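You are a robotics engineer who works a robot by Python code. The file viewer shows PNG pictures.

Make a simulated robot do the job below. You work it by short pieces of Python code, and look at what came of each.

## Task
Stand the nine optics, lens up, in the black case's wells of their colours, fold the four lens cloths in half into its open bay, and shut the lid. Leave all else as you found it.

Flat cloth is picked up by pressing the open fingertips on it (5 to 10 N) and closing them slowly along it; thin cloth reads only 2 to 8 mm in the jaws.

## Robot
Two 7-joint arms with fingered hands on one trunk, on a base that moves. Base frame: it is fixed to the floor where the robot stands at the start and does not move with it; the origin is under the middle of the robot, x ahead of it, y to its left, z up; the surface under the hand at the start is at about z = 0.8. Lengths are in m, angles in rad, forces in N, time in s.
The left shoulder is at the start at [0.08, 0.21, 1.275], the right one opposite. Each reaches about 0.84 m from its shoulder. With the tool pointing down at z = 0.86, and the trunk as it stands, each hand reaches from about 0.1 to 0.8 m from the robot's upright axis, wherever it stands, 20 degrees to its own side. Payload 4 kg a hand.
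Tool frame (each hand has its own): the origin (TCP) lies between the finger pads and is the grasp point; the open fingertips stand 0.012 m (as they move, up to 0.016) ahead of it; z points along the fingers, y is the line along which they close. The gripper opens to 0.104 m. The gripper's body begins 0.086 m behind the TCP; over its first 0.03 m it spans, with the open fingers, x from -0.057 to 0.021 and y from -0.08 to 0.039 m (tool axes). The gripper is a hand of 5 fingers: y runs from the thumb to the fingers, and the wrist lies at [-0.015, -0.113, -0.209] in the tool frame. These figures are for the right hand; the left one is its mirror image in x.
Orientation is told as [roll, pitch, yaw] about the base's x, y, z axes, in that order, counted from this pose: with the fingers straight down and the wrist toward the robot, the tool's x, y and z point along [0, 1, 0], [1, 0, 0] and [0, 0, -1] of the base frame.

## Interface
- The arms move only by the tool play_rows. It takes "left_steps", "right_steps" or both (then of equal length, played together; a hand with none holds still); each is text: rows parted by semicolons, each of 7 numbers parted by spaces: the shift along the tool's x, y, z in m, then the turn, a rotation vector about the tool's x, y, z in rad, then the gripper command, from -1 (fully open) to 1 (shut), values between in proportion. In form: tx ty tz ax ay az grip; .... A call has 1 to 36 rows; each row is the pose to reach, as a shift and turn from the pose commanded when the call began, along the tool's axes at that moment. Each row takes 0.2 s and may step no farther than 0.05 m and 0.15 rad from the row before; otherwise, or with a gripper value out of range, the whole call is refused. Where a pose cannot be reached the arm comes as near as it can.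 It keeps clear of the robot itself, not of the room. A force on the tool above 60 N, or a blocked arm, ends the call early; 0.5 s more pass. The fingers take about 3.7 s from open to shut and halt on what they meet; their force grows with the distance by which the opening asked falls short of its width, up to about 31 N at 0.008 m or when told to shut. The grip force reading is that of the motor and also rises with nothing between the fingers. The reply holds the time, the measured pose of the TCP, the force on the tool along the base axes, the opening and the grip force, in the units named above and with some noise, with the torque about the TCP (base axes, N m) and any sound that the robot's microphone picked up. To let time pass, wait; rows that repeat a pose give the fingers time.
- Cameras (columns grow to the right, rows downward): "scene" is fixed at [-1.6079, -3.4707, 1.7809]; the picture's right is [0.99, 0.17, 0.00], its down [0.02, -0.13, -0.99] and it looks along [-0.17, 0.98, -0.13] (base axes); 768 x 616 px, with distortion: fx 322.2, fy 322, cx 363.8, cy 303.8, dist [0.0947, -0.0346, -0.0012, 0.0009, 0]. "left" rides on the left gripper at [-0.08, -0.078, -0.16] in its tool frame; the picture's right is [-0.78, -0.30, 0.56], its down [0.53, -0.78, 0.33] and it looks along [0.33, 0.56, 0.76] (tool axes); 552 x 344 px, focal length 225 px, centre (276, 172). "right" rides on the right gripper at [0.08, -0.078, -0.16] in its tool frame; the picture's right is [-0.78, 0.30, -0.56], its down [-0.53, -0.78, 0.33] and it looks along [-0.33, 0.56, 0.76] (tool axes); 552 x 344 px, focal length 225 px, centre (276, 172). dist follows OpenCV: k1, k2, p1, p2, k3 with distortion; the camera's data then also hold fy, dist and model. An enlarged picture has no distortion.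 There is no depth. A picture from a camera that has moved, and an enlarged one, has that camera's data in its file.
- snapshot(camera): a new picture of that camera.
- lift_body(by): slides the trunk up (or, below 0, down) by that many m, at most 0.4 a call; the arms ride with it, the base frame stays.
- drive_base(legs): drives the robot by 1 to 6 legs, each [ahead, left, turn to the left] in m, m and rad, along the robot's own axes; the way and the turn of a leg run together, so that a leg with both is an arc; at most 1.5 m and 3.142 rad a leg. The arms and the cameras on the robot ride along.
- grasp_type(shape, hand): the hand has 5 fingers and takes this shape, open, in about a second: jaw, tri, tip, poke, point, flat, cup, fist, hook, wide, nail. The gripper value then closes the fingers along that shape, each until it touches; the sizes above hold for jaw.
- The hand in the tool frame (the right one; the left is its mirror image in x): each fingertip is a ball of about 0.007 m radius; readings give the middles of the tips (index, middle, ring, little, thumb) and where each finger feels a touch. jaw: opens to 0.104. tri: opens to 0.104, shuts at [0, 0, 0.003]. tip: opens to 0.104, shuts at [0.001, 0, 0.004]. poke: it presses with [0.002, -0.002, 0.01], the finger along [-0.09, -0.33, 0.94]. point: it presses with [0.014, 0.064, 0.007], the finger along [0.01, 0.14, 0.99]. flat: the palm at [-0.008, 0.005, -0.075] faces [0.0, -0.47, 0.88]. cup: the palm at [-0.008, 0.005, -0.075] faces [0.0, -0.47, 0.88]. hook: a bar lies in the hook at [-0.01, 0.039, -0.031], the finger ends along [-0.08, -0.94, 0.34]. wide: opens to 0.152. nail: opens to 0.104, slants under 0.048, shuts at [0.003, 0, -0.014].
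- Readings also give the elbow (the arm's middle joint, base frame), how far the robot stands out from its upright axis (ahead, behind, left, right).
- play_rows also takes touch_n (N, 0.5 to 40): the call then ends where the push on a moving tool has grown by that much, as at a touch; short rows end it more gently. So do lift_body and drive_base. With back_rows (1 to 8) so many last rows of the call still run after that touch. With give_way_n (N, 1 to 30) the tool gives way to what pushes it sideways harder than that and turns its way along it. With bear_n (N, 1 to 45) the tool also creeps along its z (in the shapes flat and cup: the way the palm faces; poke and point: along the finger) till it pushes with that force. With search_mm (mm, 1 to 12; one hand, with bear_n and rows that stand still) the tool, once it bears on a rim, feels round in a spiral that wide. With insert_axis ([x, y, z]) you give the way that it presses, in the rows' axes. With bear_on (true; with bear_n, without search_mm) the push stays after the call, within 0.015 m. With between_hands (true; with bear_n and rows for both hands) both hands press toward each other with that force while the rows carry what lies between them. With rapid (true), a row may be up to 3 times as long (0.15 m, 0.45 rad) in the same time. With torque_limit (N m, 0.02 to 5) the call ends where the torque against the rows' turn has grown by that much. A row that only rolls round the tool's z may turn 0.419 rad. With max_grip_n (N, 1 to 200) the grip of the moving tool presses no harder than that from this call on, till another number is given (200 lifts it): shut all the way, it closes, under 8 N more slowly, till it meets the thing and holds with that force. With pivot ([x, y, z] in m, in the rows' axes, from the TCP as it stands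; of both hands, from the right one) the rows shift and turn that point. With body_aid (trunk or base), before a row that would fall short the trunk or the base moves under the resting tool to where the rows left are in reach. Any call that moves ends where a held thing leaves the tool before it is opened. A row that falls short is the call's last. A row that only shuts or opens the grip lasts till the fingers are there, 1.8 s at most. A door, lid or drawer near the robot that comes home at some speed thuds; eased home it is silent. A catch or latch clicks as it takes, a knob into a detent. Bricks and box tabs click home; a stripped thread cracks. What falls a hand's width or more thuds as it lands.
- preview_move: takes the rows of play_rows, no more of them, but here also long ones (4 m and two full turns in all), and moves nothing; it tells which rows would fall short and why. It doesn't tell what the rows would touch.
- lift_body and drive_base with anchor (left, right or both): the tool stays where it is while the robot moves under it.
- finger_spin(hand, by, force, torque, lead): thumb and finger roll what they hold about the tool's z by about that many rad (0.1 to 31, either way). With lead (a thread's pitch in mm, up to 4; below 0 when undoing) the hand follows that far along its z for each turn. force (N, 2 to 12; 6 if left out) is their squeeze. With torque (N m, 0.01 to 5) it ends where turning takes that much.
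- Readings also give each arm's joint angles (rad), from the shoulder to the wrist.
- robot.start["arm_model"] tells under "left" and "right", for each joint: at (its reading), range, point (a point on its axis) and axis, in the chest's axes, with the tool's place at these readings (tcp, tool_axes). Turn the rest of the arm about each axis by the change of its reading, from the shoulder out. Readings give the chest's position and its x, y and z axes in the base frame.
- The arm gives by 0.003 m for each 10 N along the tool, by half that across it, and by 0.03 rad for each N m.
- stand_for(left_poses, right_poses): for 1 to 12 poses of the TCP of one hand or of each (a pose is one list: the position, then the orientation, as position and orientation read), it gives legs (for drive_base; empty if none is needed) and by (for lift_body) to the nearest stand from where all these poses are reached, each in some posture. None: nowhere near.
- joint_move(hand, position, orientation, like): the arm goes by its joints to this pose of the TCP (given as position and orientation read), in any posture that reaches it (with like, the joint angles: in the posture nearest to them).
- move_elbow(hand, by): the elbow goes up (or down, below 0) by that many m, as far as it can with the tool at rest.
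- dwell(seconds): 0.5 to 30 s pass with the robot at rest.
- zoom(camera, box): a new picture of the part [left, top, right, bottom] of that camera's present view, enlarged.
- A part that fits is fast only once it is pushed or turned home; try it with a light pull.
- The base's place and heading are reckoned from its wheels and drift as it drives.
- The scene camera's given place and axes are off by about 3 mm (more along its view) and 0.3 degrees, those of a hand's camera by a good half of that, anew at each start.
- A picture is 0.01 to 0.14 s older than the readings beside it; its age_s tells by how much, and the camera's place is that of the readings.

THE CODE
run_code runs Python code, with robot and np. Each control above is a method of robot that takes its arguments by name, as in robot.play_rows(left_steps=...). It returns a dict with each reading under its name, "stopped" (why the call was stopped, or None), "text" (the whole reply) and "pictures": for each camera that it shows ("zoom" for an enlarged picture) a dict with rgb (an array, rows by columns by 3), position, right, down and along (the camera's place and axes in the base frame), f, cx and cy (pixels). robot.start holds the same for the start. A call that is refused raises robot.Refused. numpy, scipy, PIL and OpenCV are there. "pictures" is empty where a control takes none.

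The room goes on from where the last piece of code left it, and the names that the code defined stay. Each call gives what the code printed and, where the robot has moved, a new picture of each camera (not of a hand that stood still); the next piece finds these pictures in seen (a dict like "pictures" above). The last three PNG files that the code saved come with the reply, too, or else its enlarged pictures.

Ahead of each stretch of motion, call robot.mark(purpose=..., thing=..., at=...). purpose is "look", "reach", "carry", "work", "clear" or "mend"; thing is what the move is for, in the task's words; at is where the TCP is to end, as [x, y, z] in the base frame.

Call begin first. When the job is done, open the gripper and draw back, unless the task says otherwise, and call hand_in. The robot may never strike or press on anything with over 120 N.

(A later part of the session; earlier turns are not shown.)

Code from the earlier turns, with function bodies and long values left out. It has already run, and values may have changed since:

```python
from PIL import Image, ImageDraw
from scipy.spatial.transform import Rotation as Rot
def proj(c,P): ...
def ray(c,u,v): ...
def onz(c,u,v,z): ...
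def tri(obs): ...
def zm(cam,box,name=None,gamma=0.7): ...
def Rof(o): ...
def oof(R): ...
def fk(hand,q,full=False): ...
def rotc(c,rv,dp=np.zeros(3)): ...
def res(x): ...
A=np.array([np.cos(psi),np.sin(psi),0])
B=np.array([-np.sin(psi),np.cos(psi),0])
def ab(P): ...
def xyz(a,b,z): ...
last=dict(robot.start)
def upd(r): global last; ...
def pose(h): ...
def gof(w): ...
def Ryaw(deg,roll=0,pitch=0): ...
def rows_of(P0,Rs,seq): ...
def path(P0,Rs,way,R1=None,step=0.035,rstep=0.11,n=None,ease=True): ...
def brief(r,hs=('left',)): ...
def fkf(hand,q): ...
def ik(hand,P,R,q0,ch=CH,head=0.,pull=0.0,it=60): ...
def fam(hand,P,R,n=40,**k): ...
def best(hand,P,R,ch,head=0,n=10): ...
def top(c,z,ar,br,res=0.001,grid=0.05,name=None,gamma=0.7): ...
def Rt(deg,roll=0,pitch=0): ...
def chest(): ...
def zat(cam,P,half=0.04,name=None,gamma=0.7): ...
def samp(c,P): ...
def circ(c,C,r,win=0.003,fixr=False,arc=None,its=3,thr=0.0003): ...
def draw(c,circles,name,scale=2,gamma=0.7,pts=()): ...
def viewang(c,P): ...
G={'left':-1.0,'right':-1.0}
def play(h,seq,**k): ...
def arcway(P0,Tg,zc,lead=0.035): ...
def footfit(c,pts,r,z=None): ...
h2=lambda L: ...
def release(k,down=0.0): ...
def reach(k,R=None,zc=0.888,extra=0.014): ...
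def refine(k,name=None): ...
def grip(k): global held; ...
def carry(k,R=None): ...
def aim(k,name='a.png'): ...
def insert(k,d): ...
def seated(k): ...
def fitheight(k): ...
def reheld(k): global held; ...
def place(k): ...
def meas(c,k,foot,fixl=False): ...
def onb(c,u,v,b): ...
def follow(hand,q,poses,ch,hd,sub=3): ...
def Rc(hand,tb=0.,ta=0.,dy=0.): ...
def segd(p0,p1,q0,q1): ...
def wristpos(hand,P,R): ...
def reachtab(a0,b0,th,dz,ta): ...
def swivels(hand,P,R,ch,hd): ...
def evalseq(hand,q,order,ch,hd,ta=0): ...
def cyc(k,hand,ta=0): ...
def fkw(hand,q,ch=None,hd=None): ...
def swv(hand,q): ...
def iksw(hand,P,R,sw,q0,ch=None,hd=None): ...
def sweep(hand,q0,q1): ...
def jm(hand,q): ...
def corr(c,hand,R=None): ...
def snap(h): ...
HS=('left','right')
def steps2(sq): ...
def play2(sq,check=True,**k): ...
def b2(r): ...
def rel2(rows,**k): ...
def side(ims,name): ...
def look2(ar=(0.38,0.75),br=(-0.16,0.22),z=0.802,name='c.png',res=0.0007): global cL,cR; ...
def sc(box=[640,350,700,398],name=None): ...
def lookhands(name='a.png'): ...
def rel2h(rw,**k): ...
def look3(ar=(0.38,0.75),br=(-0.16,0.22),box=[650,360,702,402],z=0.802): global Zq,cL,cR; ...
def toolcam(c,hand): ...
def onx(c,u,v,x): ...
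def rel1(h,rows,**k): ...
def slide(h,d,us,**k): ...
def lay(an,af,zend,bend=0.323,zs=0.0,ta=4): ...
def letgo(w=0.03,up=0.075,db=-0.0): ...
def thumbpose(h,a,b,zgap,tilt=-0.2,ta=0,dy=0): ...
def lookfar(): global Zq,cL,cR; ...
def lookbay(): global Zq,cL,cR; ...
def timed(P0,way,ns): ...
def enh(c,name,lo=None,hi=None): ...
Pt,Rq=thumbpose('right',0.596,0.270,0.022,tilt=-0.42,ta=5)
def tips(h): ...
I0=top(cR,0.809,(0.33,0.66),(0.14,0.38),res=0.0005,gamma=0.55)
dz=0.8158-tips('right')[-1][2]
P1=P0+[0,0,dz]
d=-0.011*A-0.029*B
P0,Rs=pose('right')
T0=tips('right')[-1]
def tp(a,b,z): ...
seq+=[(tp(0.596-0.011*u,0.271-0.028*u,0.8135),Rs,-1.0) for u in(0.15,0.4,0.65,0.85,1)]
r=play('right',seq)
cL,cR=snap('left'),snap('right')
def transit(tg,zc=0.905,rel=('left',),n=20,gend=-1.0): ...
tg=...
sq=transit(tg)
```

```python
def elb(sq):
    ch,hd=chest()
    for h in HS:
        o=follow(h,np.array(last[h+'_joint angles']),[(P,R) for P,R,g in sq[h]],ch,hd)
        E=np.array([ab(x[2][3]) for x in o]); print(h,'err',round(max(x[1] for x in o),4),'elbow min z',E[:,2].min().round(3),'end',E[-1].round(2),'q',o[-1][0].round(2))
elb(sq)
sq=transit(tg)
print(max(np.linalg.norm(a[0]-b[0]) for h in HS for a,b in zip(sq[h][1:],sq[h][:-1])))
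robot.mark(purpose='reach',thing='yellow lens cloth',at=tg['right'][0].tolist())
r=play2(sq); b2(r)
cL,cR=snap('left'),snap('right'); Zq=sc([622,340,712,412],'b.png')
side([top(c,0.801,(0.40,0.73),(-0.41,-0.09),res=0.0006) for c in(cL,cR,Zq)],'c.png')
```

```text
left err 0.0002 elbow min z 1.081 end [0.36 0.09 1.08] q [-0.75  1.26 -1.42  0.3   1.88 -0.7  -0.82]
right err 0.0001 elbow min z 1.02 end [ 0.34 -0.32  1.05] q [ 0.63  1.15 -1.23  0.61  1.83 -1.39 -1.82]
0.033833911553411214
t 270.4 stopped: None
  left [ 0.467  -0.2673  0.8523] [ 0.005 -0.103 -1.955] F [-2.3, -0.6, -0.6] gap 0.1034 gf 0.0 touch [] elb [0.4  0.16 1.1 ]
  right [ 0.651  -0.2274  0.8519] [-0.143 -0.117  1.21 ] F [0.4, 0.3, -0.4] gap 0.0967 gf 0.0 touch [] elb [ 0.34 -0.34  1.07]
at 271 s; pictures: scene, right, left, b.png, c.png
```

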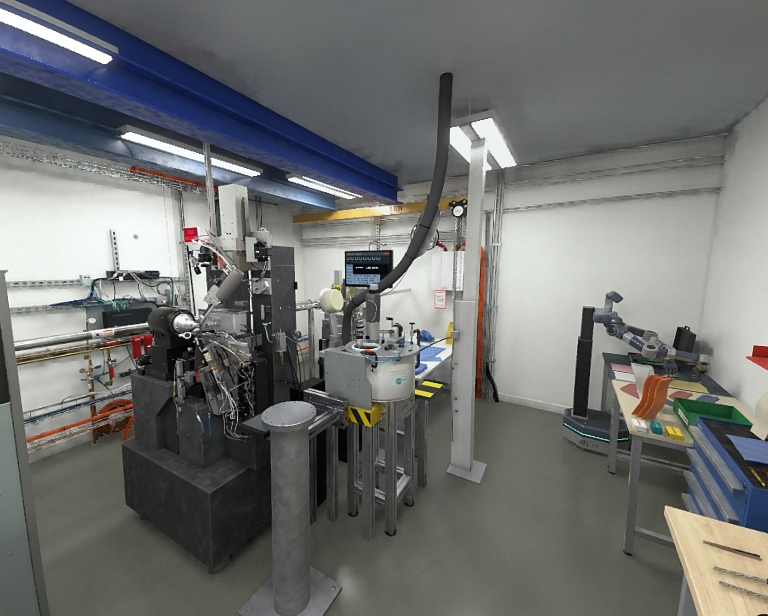

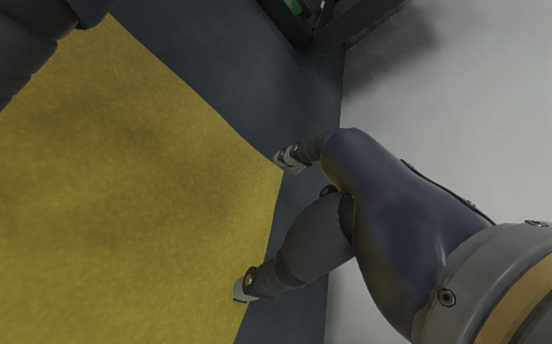

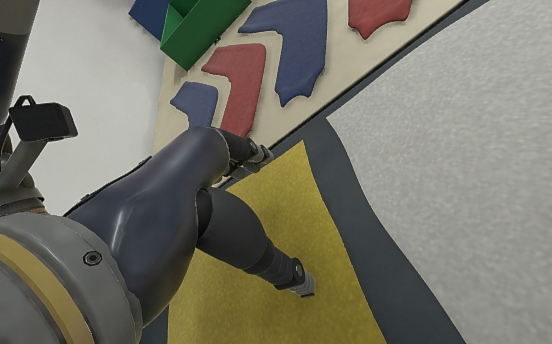

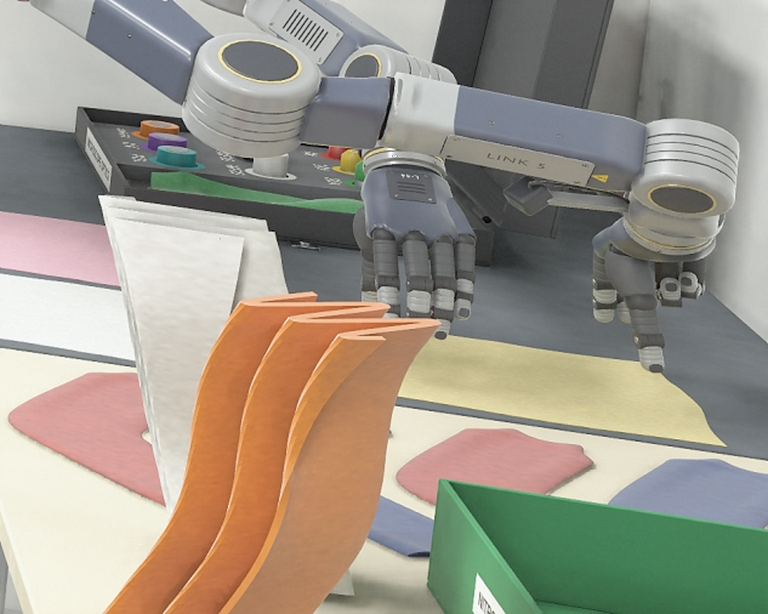

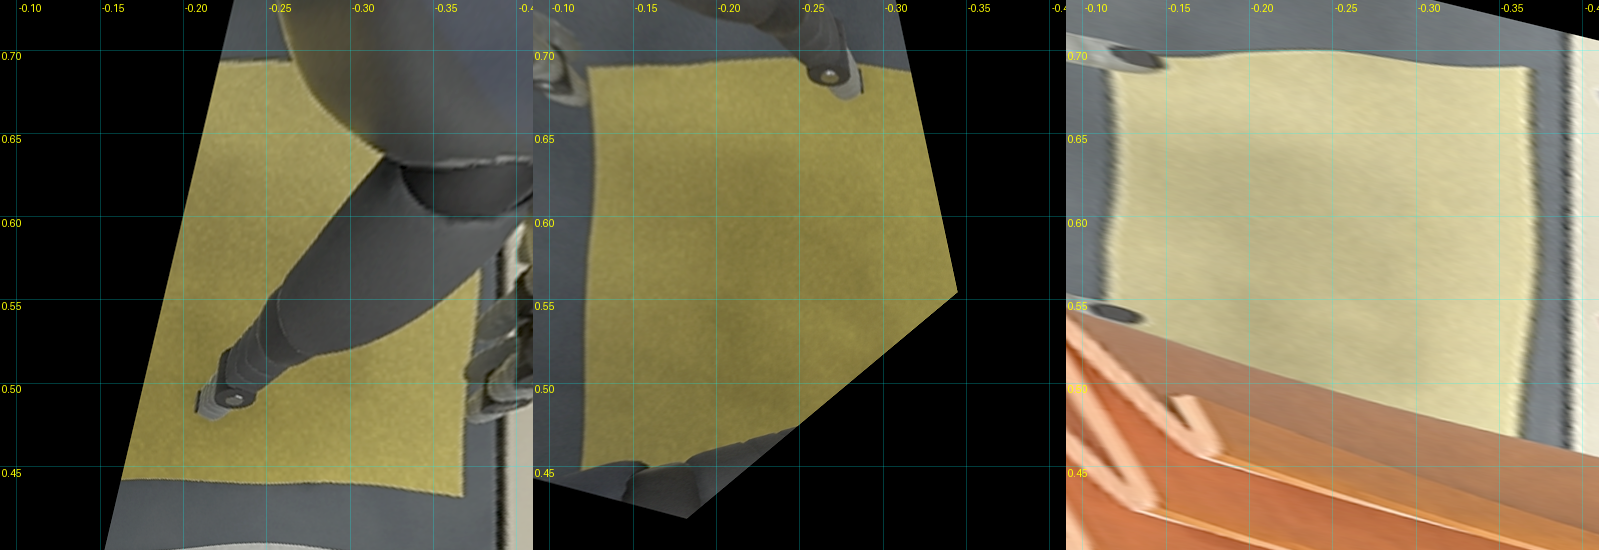

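```python
def press_push(an,mn,af,mf,d=0.036,push=0.035,ta=8,N=4.5):
    tg={'left':thumbpose('left',an,mn+d,0.003,tilt=-0.11),'right':thumbpose('right',af,mf-d,0.003,tilt=-0.11,ta=ta)}
    sq={h:[(P,R,-1.0) for P,R in path(*pose(h),[tg[h][0]+[0,0,0.008],tg[h][0]],tg[h][1],n=4)] for h in HS}
    play2(sq)
    us=[0,0,0,0,0.2,0.45,0.75,1]
    sq={h:[(pose(h)[0]+(-1 if h=='left' else 1)*push*u*B,pose(h)[1],-1.0) for u in us] for h in HS}
    return play2(sq,check=False,bear_n=N)
robot.mark(purpose='work',thing='yellow lens cloth',at=xyz(0.655,-0.192,0.816).tolist())
r=press_push(0.470,-0.244,0.657,-0.250); b2(r)
for h in HS: print(tips(h)[[0,1,4]])
def lookc(ar,br,box,z=0.801):
    global cL,cR,Zq
    cL,cR=snap('left'),snap('right'); Zq=sc(box,'b.png')
    side([top(c,z,ar,br,res=0.0006) for c in(cL,cR,Zq)],'c.png')
lookc((0.40,0.73),(-0.41,-0.09),[660,365,712,407])
```

```text
t 274.3 stopped: None
  left [ 0.4705 -0.3011  0.8162] [ 0.    -0.103 -1.946] F [2.2, 4.1, 4.6] gap 0.103 gf 0.1 touch [] elb [0.37 0.1  1.08]
  right [ 0.6569 -0.1931  0.8141] [-0.141 -0.098  1.21 ] F [-1.4, -1.2, 2.8] gap 0.0967 gf 0.0 touch [None, None, None, None, 1] elb [ 0.34 -0.32  1.05]
[[ 0.4645 -0.3604  0.8188]
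 [ 0.4817 -0.3606  0.8184]
 [ 0.4704 -0.2405  0.8086]]
[[ 0.6468 -0.1361  0.8153]
 [ 0.6655 -0.1339  0.8168]
 [ 0.6595 -0.2538  0.8068]]
at 275 s; pictures: scene, right, left, b.png, c.png
```

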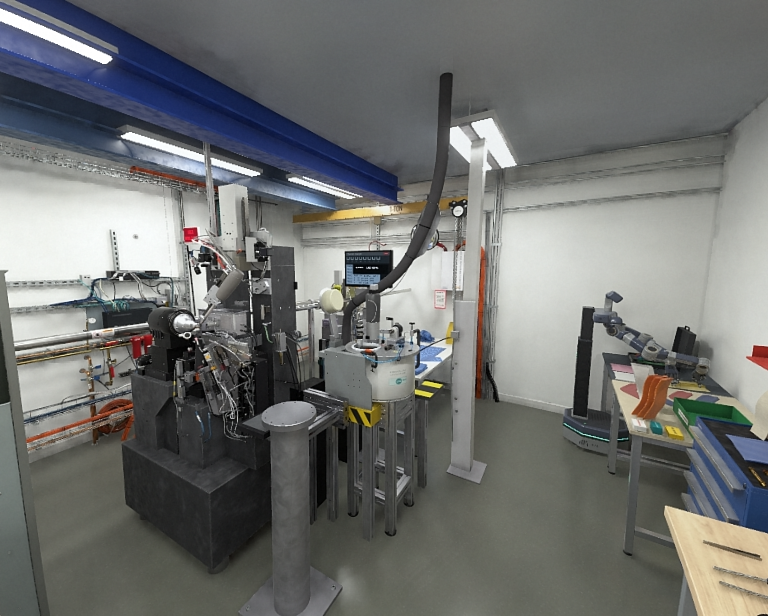

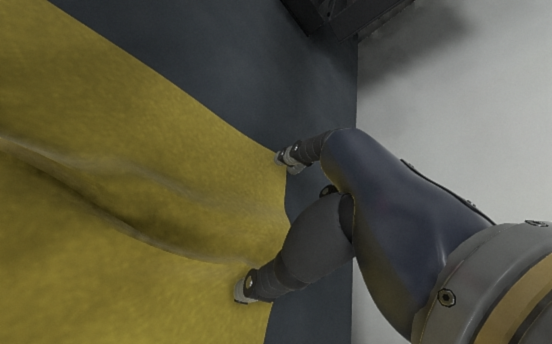

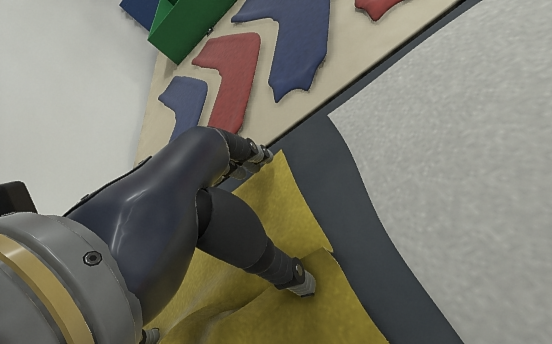

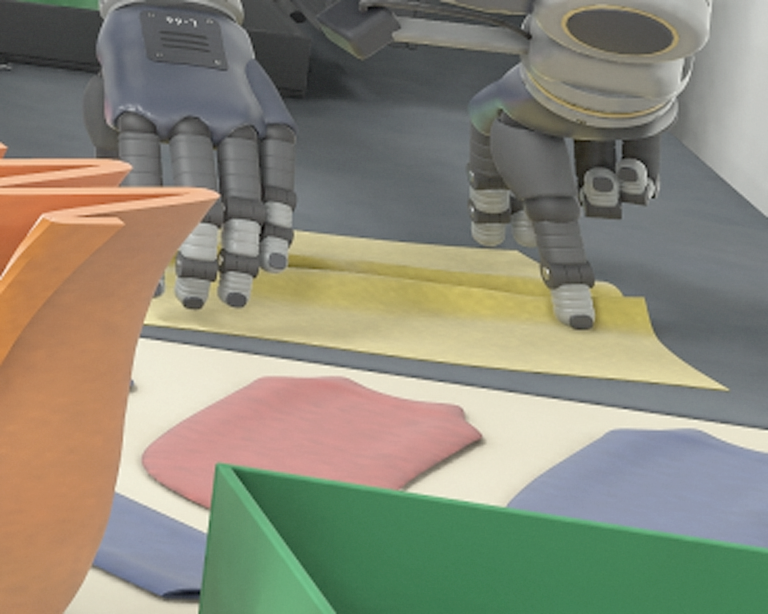

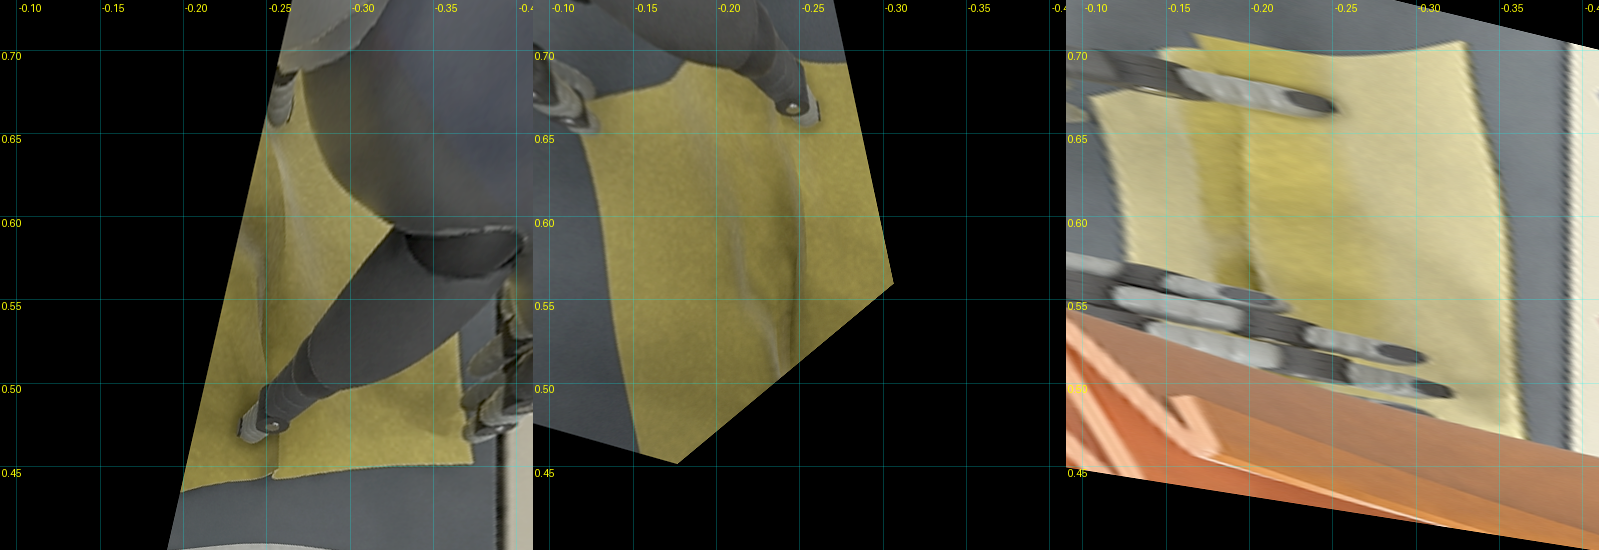

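```python
cZr=zm('right',[100,130,340,344],'a.png',gamma=0.6); cZl=zm('left',[220,200,400,344],'b.png',gamma=0.6)
Zq=sc([680,376,710,400],'c.png')
```

```text
at 277 s; pictures: a.png, b.png, c.png
```

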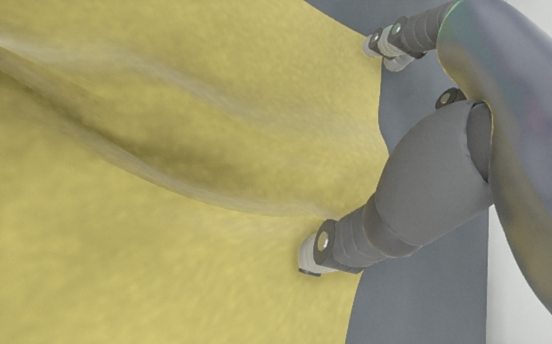

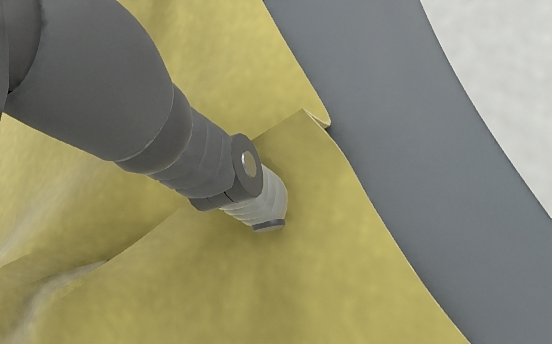

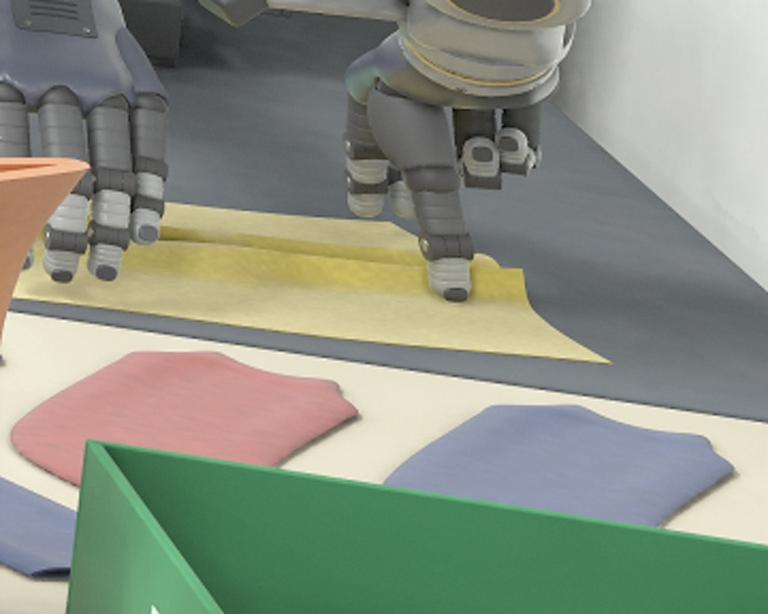

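```python
def ona(c,u,v,a):
    d=ray(c,u,v); t=(a-c['position']@A)/(d@A); return ab(c['position']+t*d)
cl=corr(cZl,'left'); cr=corr(cZr,'right')
print('cam',ab(cl['position']),ab(cr['position']))
for nm,(u,v) in dict(crest=(303,108),foot=(330,123),p1=(325,128),p2=(352,170),p3=(400,255),p4=(470,342),q=(265,2)).items():
    print(nm,np.round(ab(onz(cl,u,v,0.801)),4),[np.round(ona(cl,u,v,a),4) for a in (0.438,0.441,0.444)])
print('corner',ab(onz(cL,281,150,0.801)))
for nm,(u,v) in dict(crest=(523,268),crest2=(487,254),foot=(527,303),cor=(613,364),corL=(395,222)).items():
    print(nm,np.round(ab(onz(Zq,u,v,0.801)),4),[np.round(onb(Zq,u,v,b),4) for b in (-0.19,-0.21,-0.23)])
```

```text
cam [ 0.3886 -0.205   0.9645] [ 0.5567 -0.2867  0.9526]
crest [ 0.4495 -0.2638  0.801 ] [array([ 0.438 , -0.2527,  0.8318]), array([ 0.441 , -0.2556,  0.8238]), array([ 0.444 , -0.2585,  0.8157])]
foot [ 0.443  -0.2561  0.801 ] [array([ 0.438 , -0.2513,  0.8161]), array([ 0.441 , -0.2542,  0.8071]), array([ 0.444 , -0.257 ,  0.7981])]
p1 [ 0.4451 -0.2554  0.801 ] [array([ 0.438 , -0.249 ,  0.8216]), array([ 0.441 , -0.2517,  0.8129]), array([ 0.444 , -0.2544,  0.8043])]
p2 [ 0.4423 -0.2416  0.801 ] [array([ 0.438 , -0.2387,  0.814 ]), array([ 0.441 , -0.2408,  0.8048]), array([ 0.444 , -0.2428,  0.7957])]
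p3 [ 0.439  -0.2186  0.801 ] [array([ 0.438 , -0.2184,  0.8043]), array([ 0.441 , -0.2192,  0.7946]), array([ 0.444 , -0.22  ,  0.7849])]
p4 [ 0.4317 -0.1984  0.801 ] [array([ 0.438 , -0.1975,  0.7773]), array([ 0.441 , -0.197 ,  0.7659]), array([ 0.444 , -0.1965,  0.7545])]
q [ 0.4485 -0.3045  0.801 ] [array([ 0.438 , -0.2871,  0.8296]), array([ 0.441 , -0.2921,  0.8215]), array([ 0.444 , -0.297 ,  0.8133])]
corner [ 0.4535 -0.3732  0.801 ]
crest [ 0.7108 -0.1624  0.801 ] [array([ 0.7038, -0.19  ,  0.8084]), array([ 0.6988, -0.21  ,  0.8138]), array([ 0.6937, -0.23  ,  0.8191])]
crest2 [ 0.7008 -0.1438  0.801 ] [array([ 0.6893, -0.19  ,  0.8133]), array([ 0.6843, -0.21  ,  0.8187]), array([ 0.6793, -0.23  ,  0.824 ])]
foot [ 0.6964 -0.2318  0.801 ] [array([ 0.7071, -0.19  ,  0.7896]), array([ 0.702, -0.21 ,  0.795]), array([ 0.6969, -0.23  ,  0.8005])]
cor [ 0.7071 -0.3254  0.801 ] [array([ 0.7429, -0.19  ,  0.763 ]), array([ 0.7376, -0.21  ,  0.7686]), array([ 0.7323, -0.23  ,  0.7742])]
corL [ 0.6728 -0.1029  0.801 ] [array([ 0.6519, -0.19  ,  0.824 ]), array([ 0.6471, -0.21  ,  0.8292]), array([ 0.6423, -0.23  ,  0.8345])]
at 277 s; pictures: none, as the robot has not moved
```

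```python
FI=np.array([0.0025,0.059,0.0035])
def fingerpose(h,a,b,zgap,tilt=0.05,ta=0,dy=0):
    f=FI*np.array([1 if h=='left' else -1,1,1])
    R=Rc(h,ta=ta,dy=dy)@Rot.from_rotvec([tilt,0,0]).as_matrix(); return xyz(a,b,0.809+zgap)-R@f,R
P0,Rs=pose('left')
seq=[(P0+0.033*u*B,Rs,-1.0) for u in (0.2,0.5,0.8,1)]
Pt,Rq=fingerpose('left',0.472,-0.282,0.020)
P1=seq[-1][0]
seq+=[(P,R,-1.0) for P,R in path(P1,Rs,[P1+[0,0,0.014]+0.004*B,Pt],Rq,n=5)]
robot.mark(purpose='mend',thing='yellow lens cloth',at=Pt.tolist())
r=play('left',seq); b2(r); print(tips('left'))
lookc((0.40,0.73),(-0.41,-0.09),[680,376,710,400])
```

```text
t 279.5 stopped: None
  left [ 0.4688 -0.2243  0.8336] [-0.004  0.04  -1.946] F [-1.2, 0.5, -0.3] gap 0.1034 gf 0.1 touch [] elb [0.41 0.17 1.1 ]
  right [ 0.6573 -0.1932  0.8146] [-0.141 -0.096  1.21 ] F [-0.3, 0.4, 3.6] gap 0.0932 gf 0.0 touch [None, None, None, None, 1] elb [ 0.34 -0.32  1.05]
[[ 0.4628 -0.2834  0.8278]
 [ 0.48   -0.2836  0.8273]
 [ 0.4962 -0.285   0.8298]
 [ 0.512  -0.2814  0.8508]
 [ 0.4686 -0.1642  0.834 ]]
at 280 s; pictures: scene, left, b.png, c.png
```

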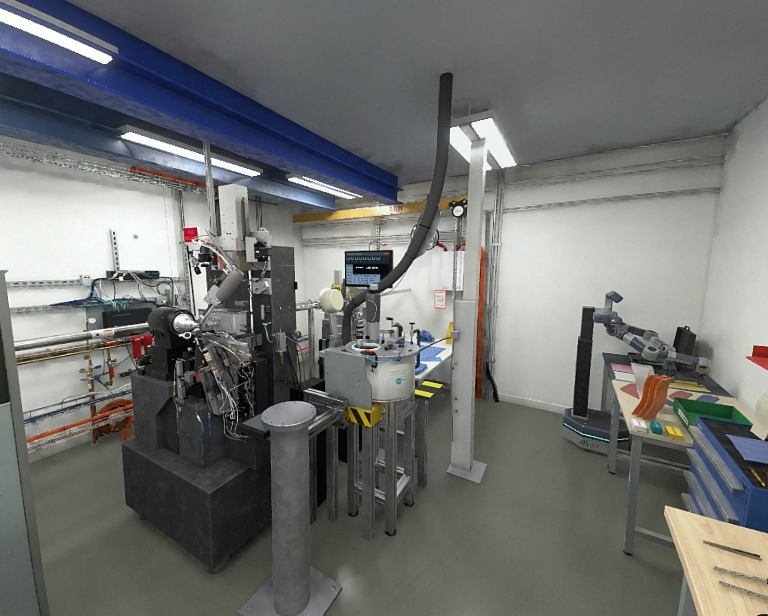

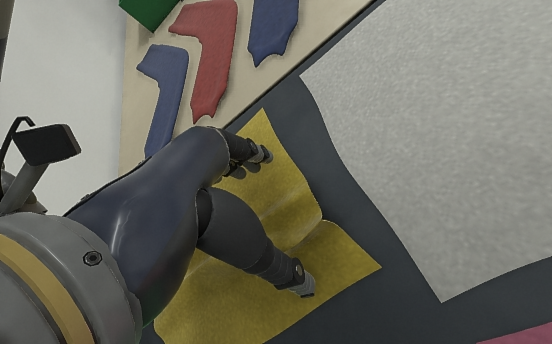

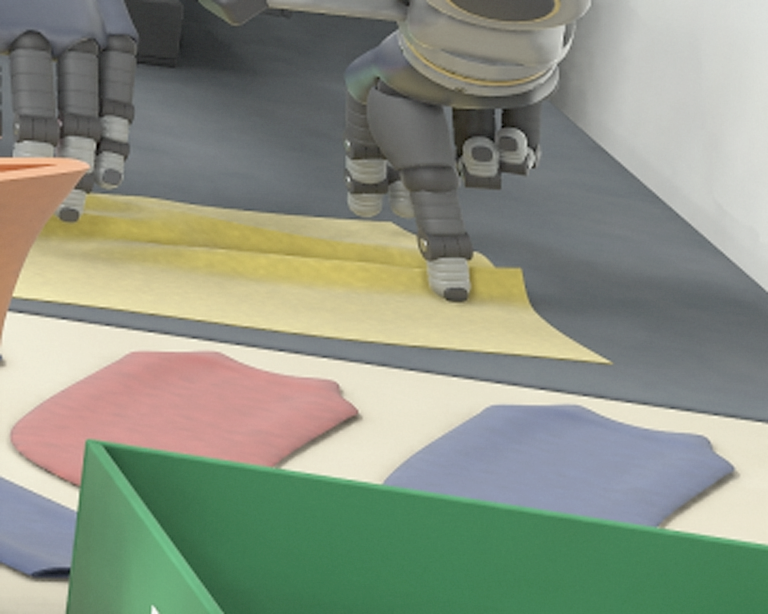

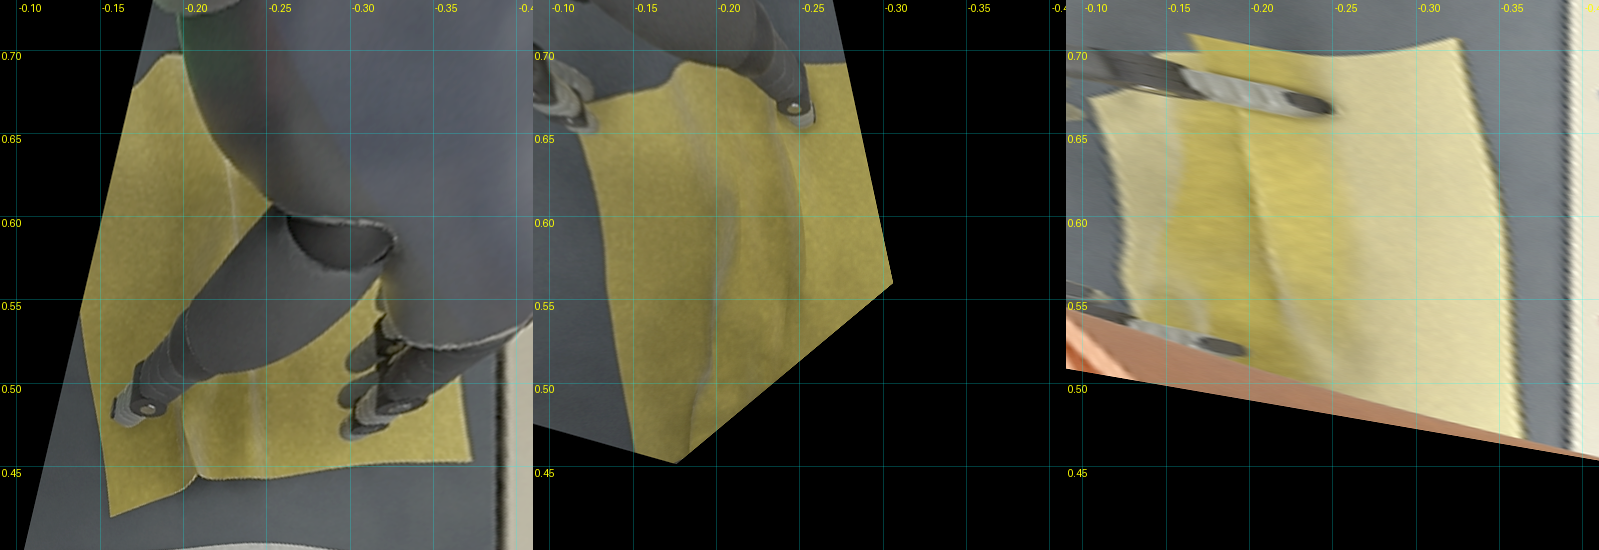

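```python
P0,Rs=pose('left')
Pt,Rq=fingerpose('left',0.472,-0.286,0.003,tilt=-0.005)
robot.mark(purpose='work',thing='yellow lens cloth',at=(Pt+0.033*B).tolist())
r=play('left',[(P,R,-1.0) for P,R in path(P0,Rs,[Pt],Rq,n=3)]); print(tips('left'))
r=slide('left',0.033*B+0.004*A,[0,0,0,0,0.2,0.45,0.75,1],bear_n=7); b2(r); print(tips('left'))
lookc((0.40,0.73),(-0.41,-0.09),[680,376,710,400])
cZl=zm('left',[220,130,420,300],'a.png',gamma=0.6)
```

```text
[[ 0.4642 -0.2856  0.812 ]
 [ 0.4814 -0.2858  0.8116]
 [ 0.4976 -0.2871  0.8143]
 [ 0.5132 -0.2826  0.8353]
 [ 0.47   -0.1663  0.8129]]
t 283.1 stopped: None
  left [ 0.4729 -0.1973  0.8117] [ 0.005 -0.016 -1.948] F [-4.6, -4.7, 7.2] gap 0.0975 gf 0.0 touch [] elb [0.41 0.21 1.08]
  right [ 0.6571 -0.193   0.8147] [-0.141 -0.098  1.211] F [-0.9, -0.8, 3.2] gap 0.094 gf 0.0 touch [None, None, None, None, 1] elb [ 0.34 -0.32  1.05]
[[ 0.4668 -0.2566  0.8091]
 [ 0.4837 -0.259   0.81  ]
 [ 0.5002 -0.2582  0.8115]
 [ 0.5158 -0.2534  0.8324]
 [ 0.473  -0.1385  0.8089]]
at 284 s; pictures: scene, left, b.png, c.png, a.png
```

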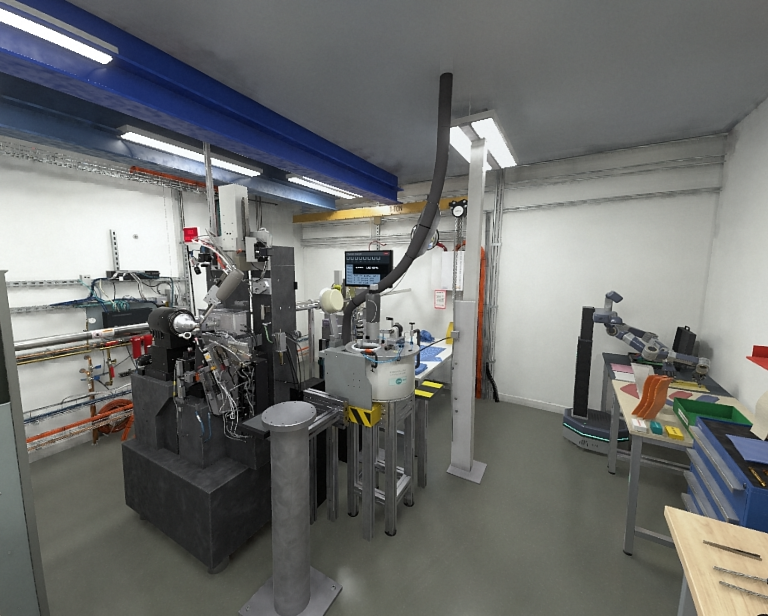

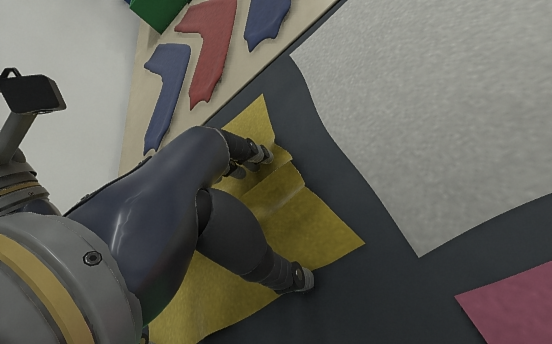

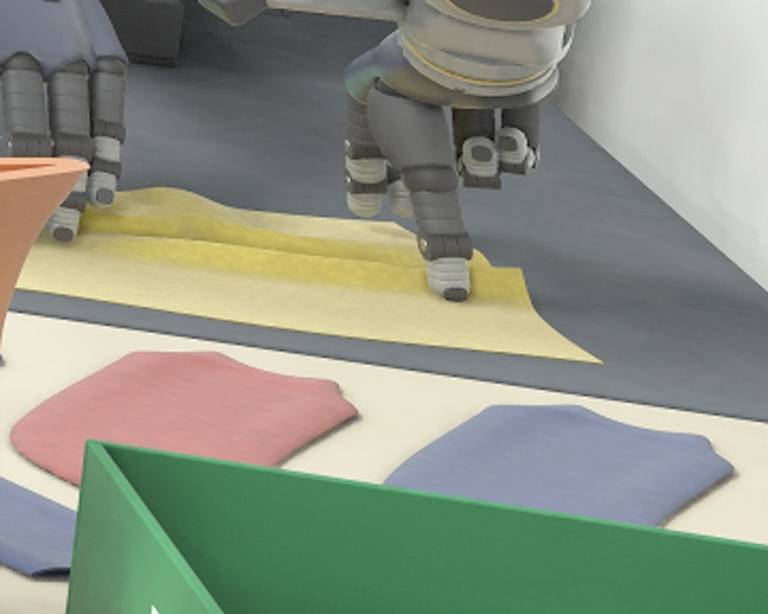

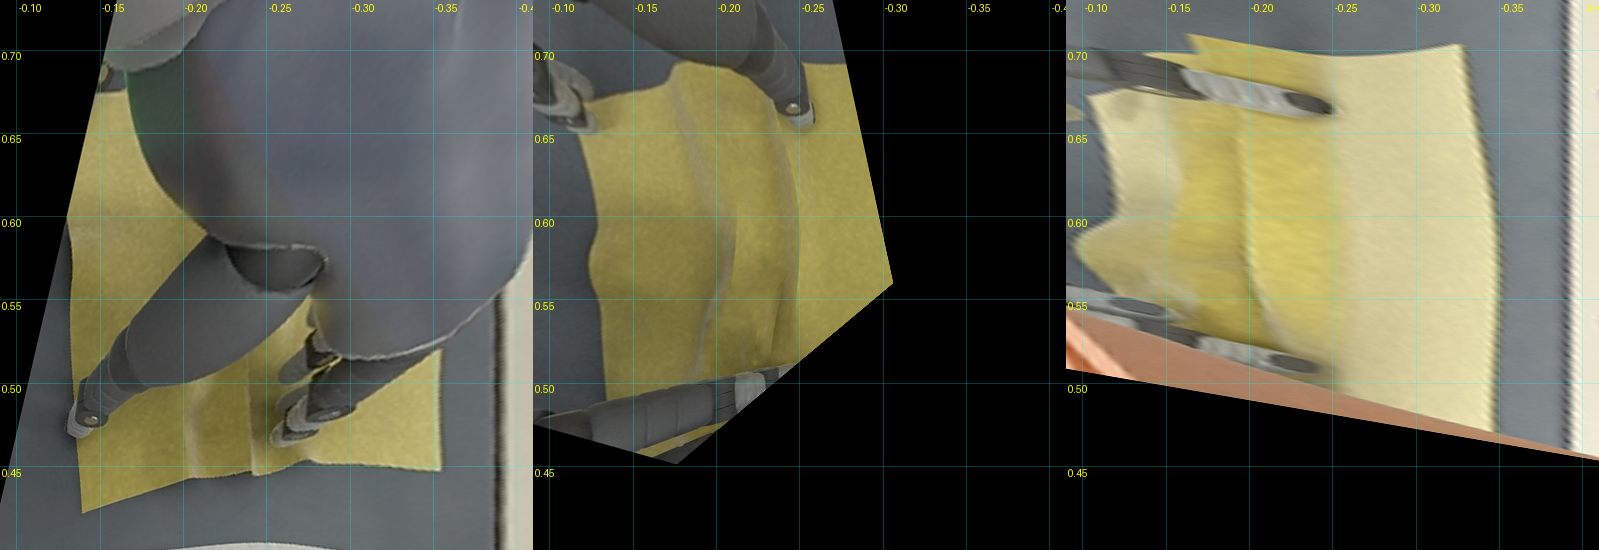

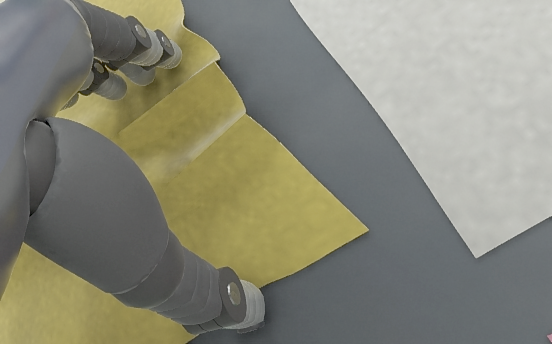

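```python
cZl=zm('left',[240,115,340,215],'a.png',gamma=0.6); cl=corr(cZl,'left')
def ymask(c,col='yellow'):
    im=c['rgb'].astype(int); R_,G_,B_=im[...,0],im[...,1],im[...,2]
    if col=='yellow': return (R_-B_>18)&(G_-B_>12)
    if col=='pink': return (R_-G_>22)
    if col=='white': return (im.sum(-1)>330)&(abs(R_-B_)<25)
m=ymask(cl); H,W=m.shape; print(m.shape)
# right-hand outline of the cloth in this picture = its near edge
pts=[]
for v in range(4,H,10):
    xs=np.nonzero(m[v])[0]
    if len(xs): pts.append((xs.max()+0.5,v+0.5))
for u,v in pts:
    p=ab(onz(cl,u,v,0.801)); print(int(u),int(v),p[:2].round(4))
print(ab(cl['position']))
```

```text
(344, 552)
203 4 [ 0.45   -0.3113]
206 14 [ 0.4504 -0.3065]
209 24 [ 0.4508 -0.3017]
212 34 [ 0.4512 -0.2971]
215 44 [ 0.4516 -0.2925]
219 54 [ 0.4517 -0.2878]
223 64 [ 0.4517 -0.2831]
226 74 [ 0.4521 -0.2788]
227 84 [ 0.453  -0.2752]
225 94 [ 0.4549 -0.2723]
229 104 [ 0.4549 -0.2679]
245 114 [ 0.4514 -0.2609]
260 124 [ 0.4483 -0.2543]
271 134 [ 0.4465 -0.2489]
280 144 [ 0.4453 -0.244 ]
285 154 [ 0.4451 -0.2401]
279 164 [ 0.4479 -0.2384]
285 174 [ 0.4474 -0.2344]
294 184 [ 0.4462 -0.2299]
301 194 [ 0.4455 -0.2259]
309 204 [ 0.4446 -0.2219]
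315 214 [ 0.4442 -0.2182]
321 224 [ 0.4439 -0.2147]
325 234 [ 0.444  -0.2115]
327 244 [ 0.4446 -0.2087]
339 254 [ 0.4428 -0.2045]
352 264 [ 0.4408 -0.2002]
364 274 [ 0.4391 -0.1962]
376 284 [ 0.4375 -0.1923]
387 294 [ 0.4361 -0.1887]
397 304 [ 0.435  -0.1852]
407 314 [ 0.4339 -0.1819]
416 324 [ 0.433  -0.1788]
426 334 [ 0.432  -0.1756]
[ 0.3911 -0.1126  0.9664]
at 287 s; pictures: a.png
```

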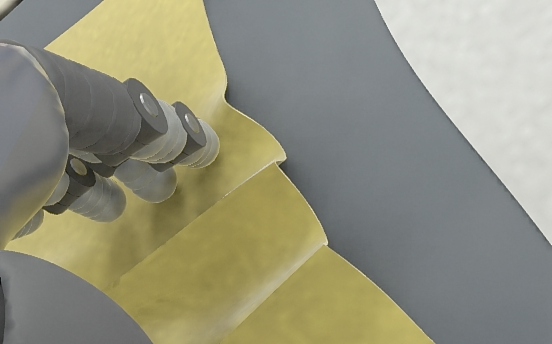

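```python
P0,Rs=pose('left')
seq=[(P0+[0,0,0.010],Rs,-1.0),(P0+[0,0,0.014]-0.010*B,Rs,-1.0),(P0+[0,0,0.011]-0.0205*B,Rs,-1.0),(P0+[0,0,0.006]-0.0215*B,Rs,-1.0)]
robot.mark(purpose='work',thing='yellow lens cloth',at=(P0+0.008*B).tolist())
r=play('left',seq); print(tips('left'))
r=slide('left',0.030*B+0.002*A,[0,0,0,0,0,0.2,0.45,0.75,1],bear_n=5); b2(r); print(tips('left'))
lookc((0.40,0.73),(-0.41,-0.09),[680,376,710,400])
cZl=zm('left',[220,100,380,260],'a.png',gamma=0.6)
```

```text
[[ 0.4682 -0.2744  0.8099]
 [ 0.4852 -0.2742  0.8089]
 [ 0.5016 -0.2759  0.8122]
 [ 0.5172 -0.2714  0.8331]
 [ 0.4737 -0.1561  0.8119]]
t 290.3 stopped: None
  left [ 0.4759 -0.1875  0.8115] [ 0.005 -0.016 -1.948] F [-1.0, -2.6, 3.7] gap 0.0975 gf 0.0 touch [] elb [0.41 0.22 1.08]
  right [ 0.6575 -0.1931  0.8147] [-0.143 -0.096  1.211] F [-0.4, -2.7, 3.9] gap 0.0928 gf 0.1 touch [None, None, None, None, 1] elb [ 0.34 -0.32  1.05]
[[ 0.4698 -0.2468  0.8089]
 [ 0.4866 -0.2485  0.809 ]
 [ 0.5032 -0.2484  0.8113]
 [ 0.5188 -0.2436  0.8322]
 [ 0.4759 -0.1275  0.8091]]
at 292 s; pictures: scene, left, b.png, c.png, a.png
```

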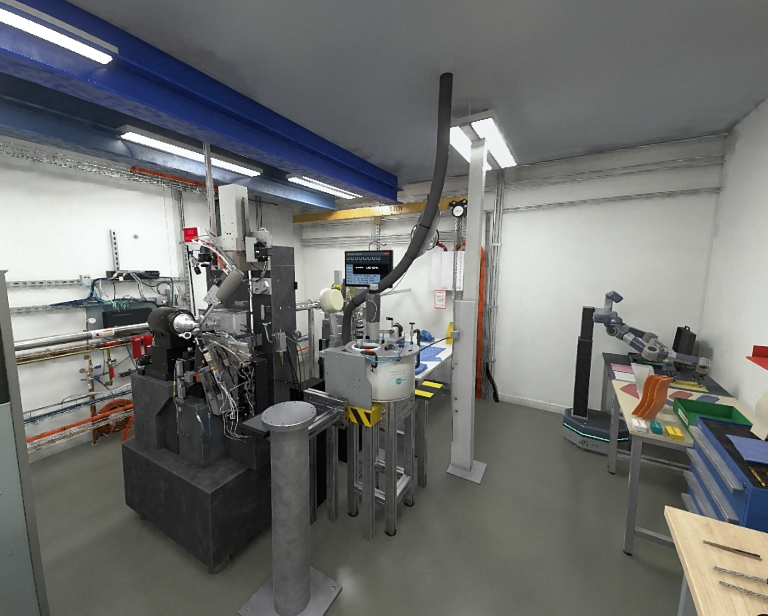

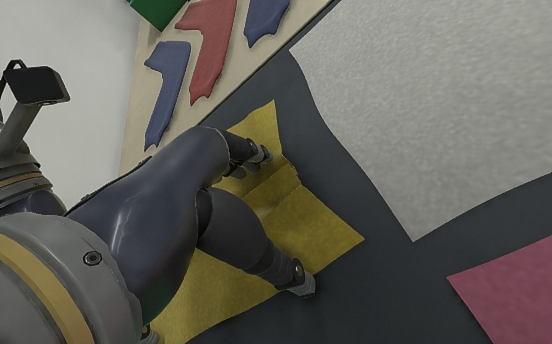

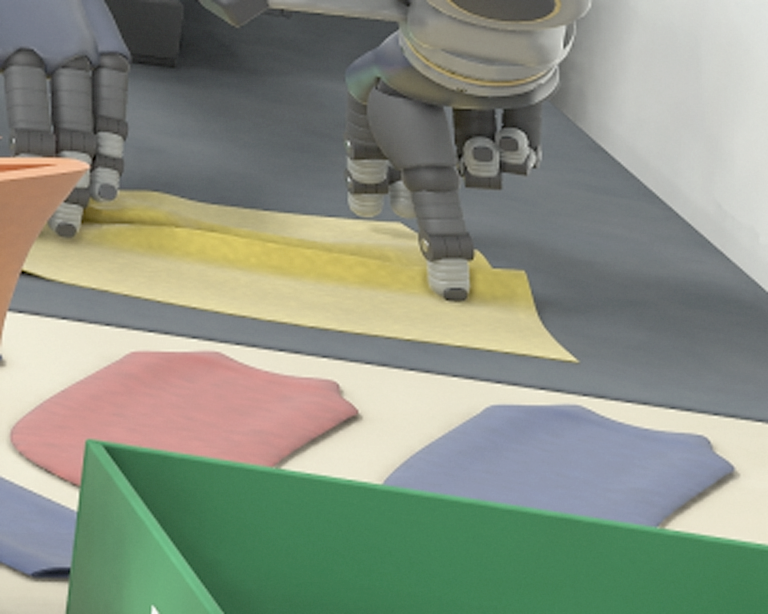

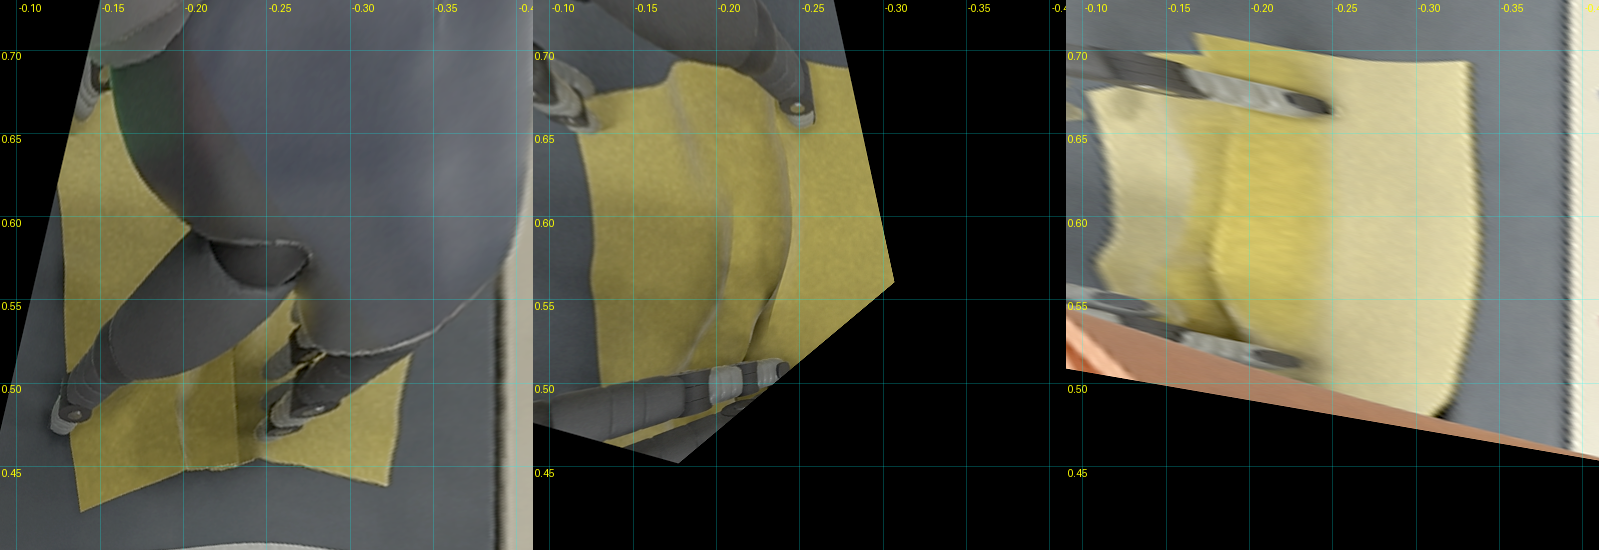

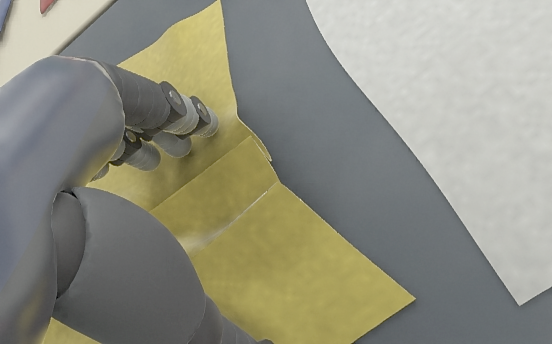

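```python
cZl=zm('left',[255,135,335,205],'a.png',gamma=0.55); cl=corr(cZl,'left')
I=Image.open('a.png'); I=I.resize((I.width*2,I.height*2),Image.LANCZOS); I.save('a.png')
cZr=zm('right',[0,60,300,300],'b.png',gamma=0.6); I=Image.open('b.png'); I=I.resize((I.width*2,I.height*2),Image.LANCZOS); I.save('b.png')
print(ab(cl['position']))
```

```text
[ 0.3933 -0.1032  0.9665]
at 294 s; pictures: a.png, b.png
```

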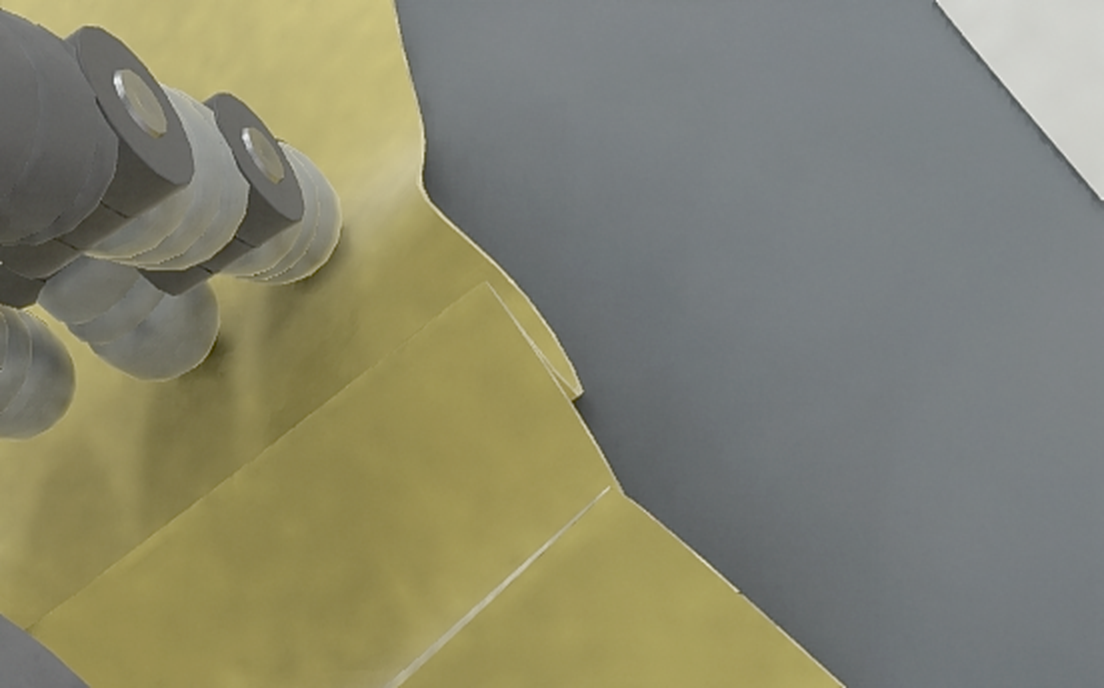

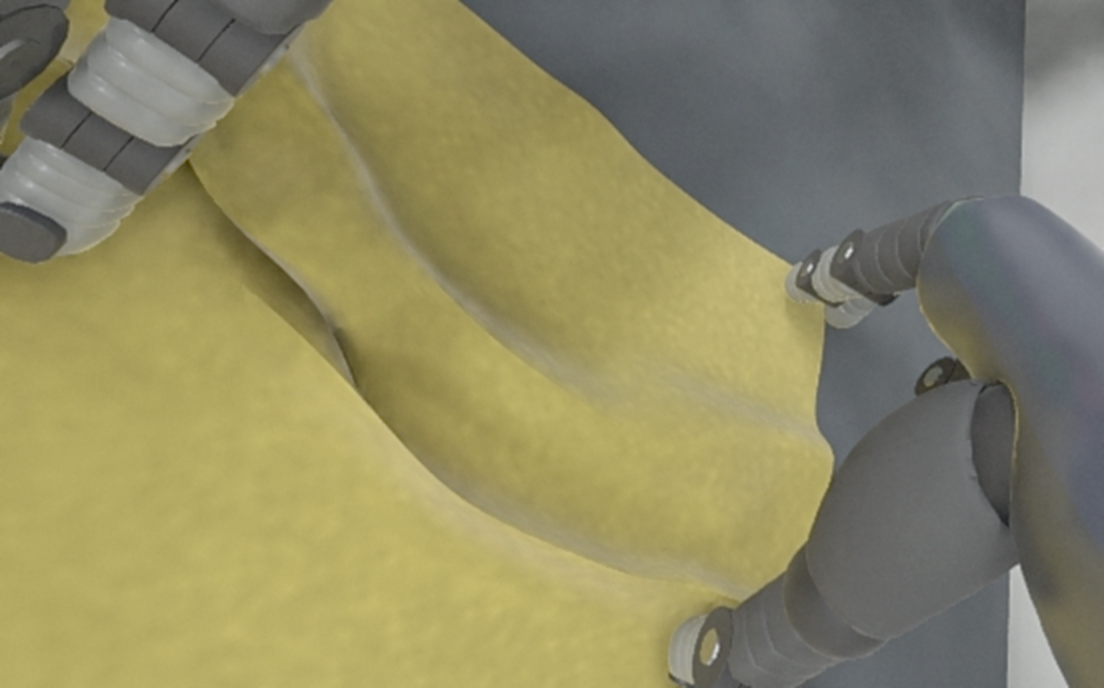

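```python
P0,Rs=pose('left')
Pt,Rq=fingerpose('left',0.470,-0.314,0.0075,tilt=0.15)
robot.mark(purpose='mend',thing='yellow lens cloth',at=(Pt-0.055*B).tolist())
way=[P0+[0,0,0.016]-0.004*B,(P0+Pt)/2+[0,0,0.022],Pt+[0,0,0.008],Pt]
r=play('left',[(P,R,-1.0) for P,R in path(P0,Rs,way,Rq,n=7)]); print(tips('left'))
r=slide('left',-0.055*B+0.003*A,[0,0,0,0,0.12,0.3,0.5,0.7,0.88,1],bear_n=4.5); b2(r); print(tips('left'))
lookc((0.40,0.73),(-0.41,-0.09),[680,376,710,400])
```

```text
[[ 0.4611 -0.3124  0.812 ]
 [ 0.4775 -0.312   0.8111]
 [ 0.4945 -0.3144  0.8138]
 [ 0.5103 -0.3134  0.835 ]
 [ 0.4679 -0.1947  0.8322]]
t 298.1 stopped: None
  left [ 0.4707 -0.2802  0.8221] [ 0.002  0.145 -1.949] F [0.5, 5.0, 6.8] gap 0.103 gf 0.0 touch [] elb [0.33 0.05 1.11]
  right [ 0.6573 -0.1924  0.8147] [-0.141 -0.096  1.211] F [-0.6, -1.8, 2.9] gap 0.0928 gf 0.1 touch [None, None, None, None, 1] elb [ 0.34 -0.32  1.05]
[[ 0.4645 -0.3384  0.8101]
 [ 0.4809 -0.3348  0.8103]
 [ 0.4979 -0.3403  0.8121]
 [ 0.5136 -0.339   0.8334]
 [ 0.4711 -0.2204  0.8287]]
at 299 s; pictures: scene, left, b.png, c.png
```

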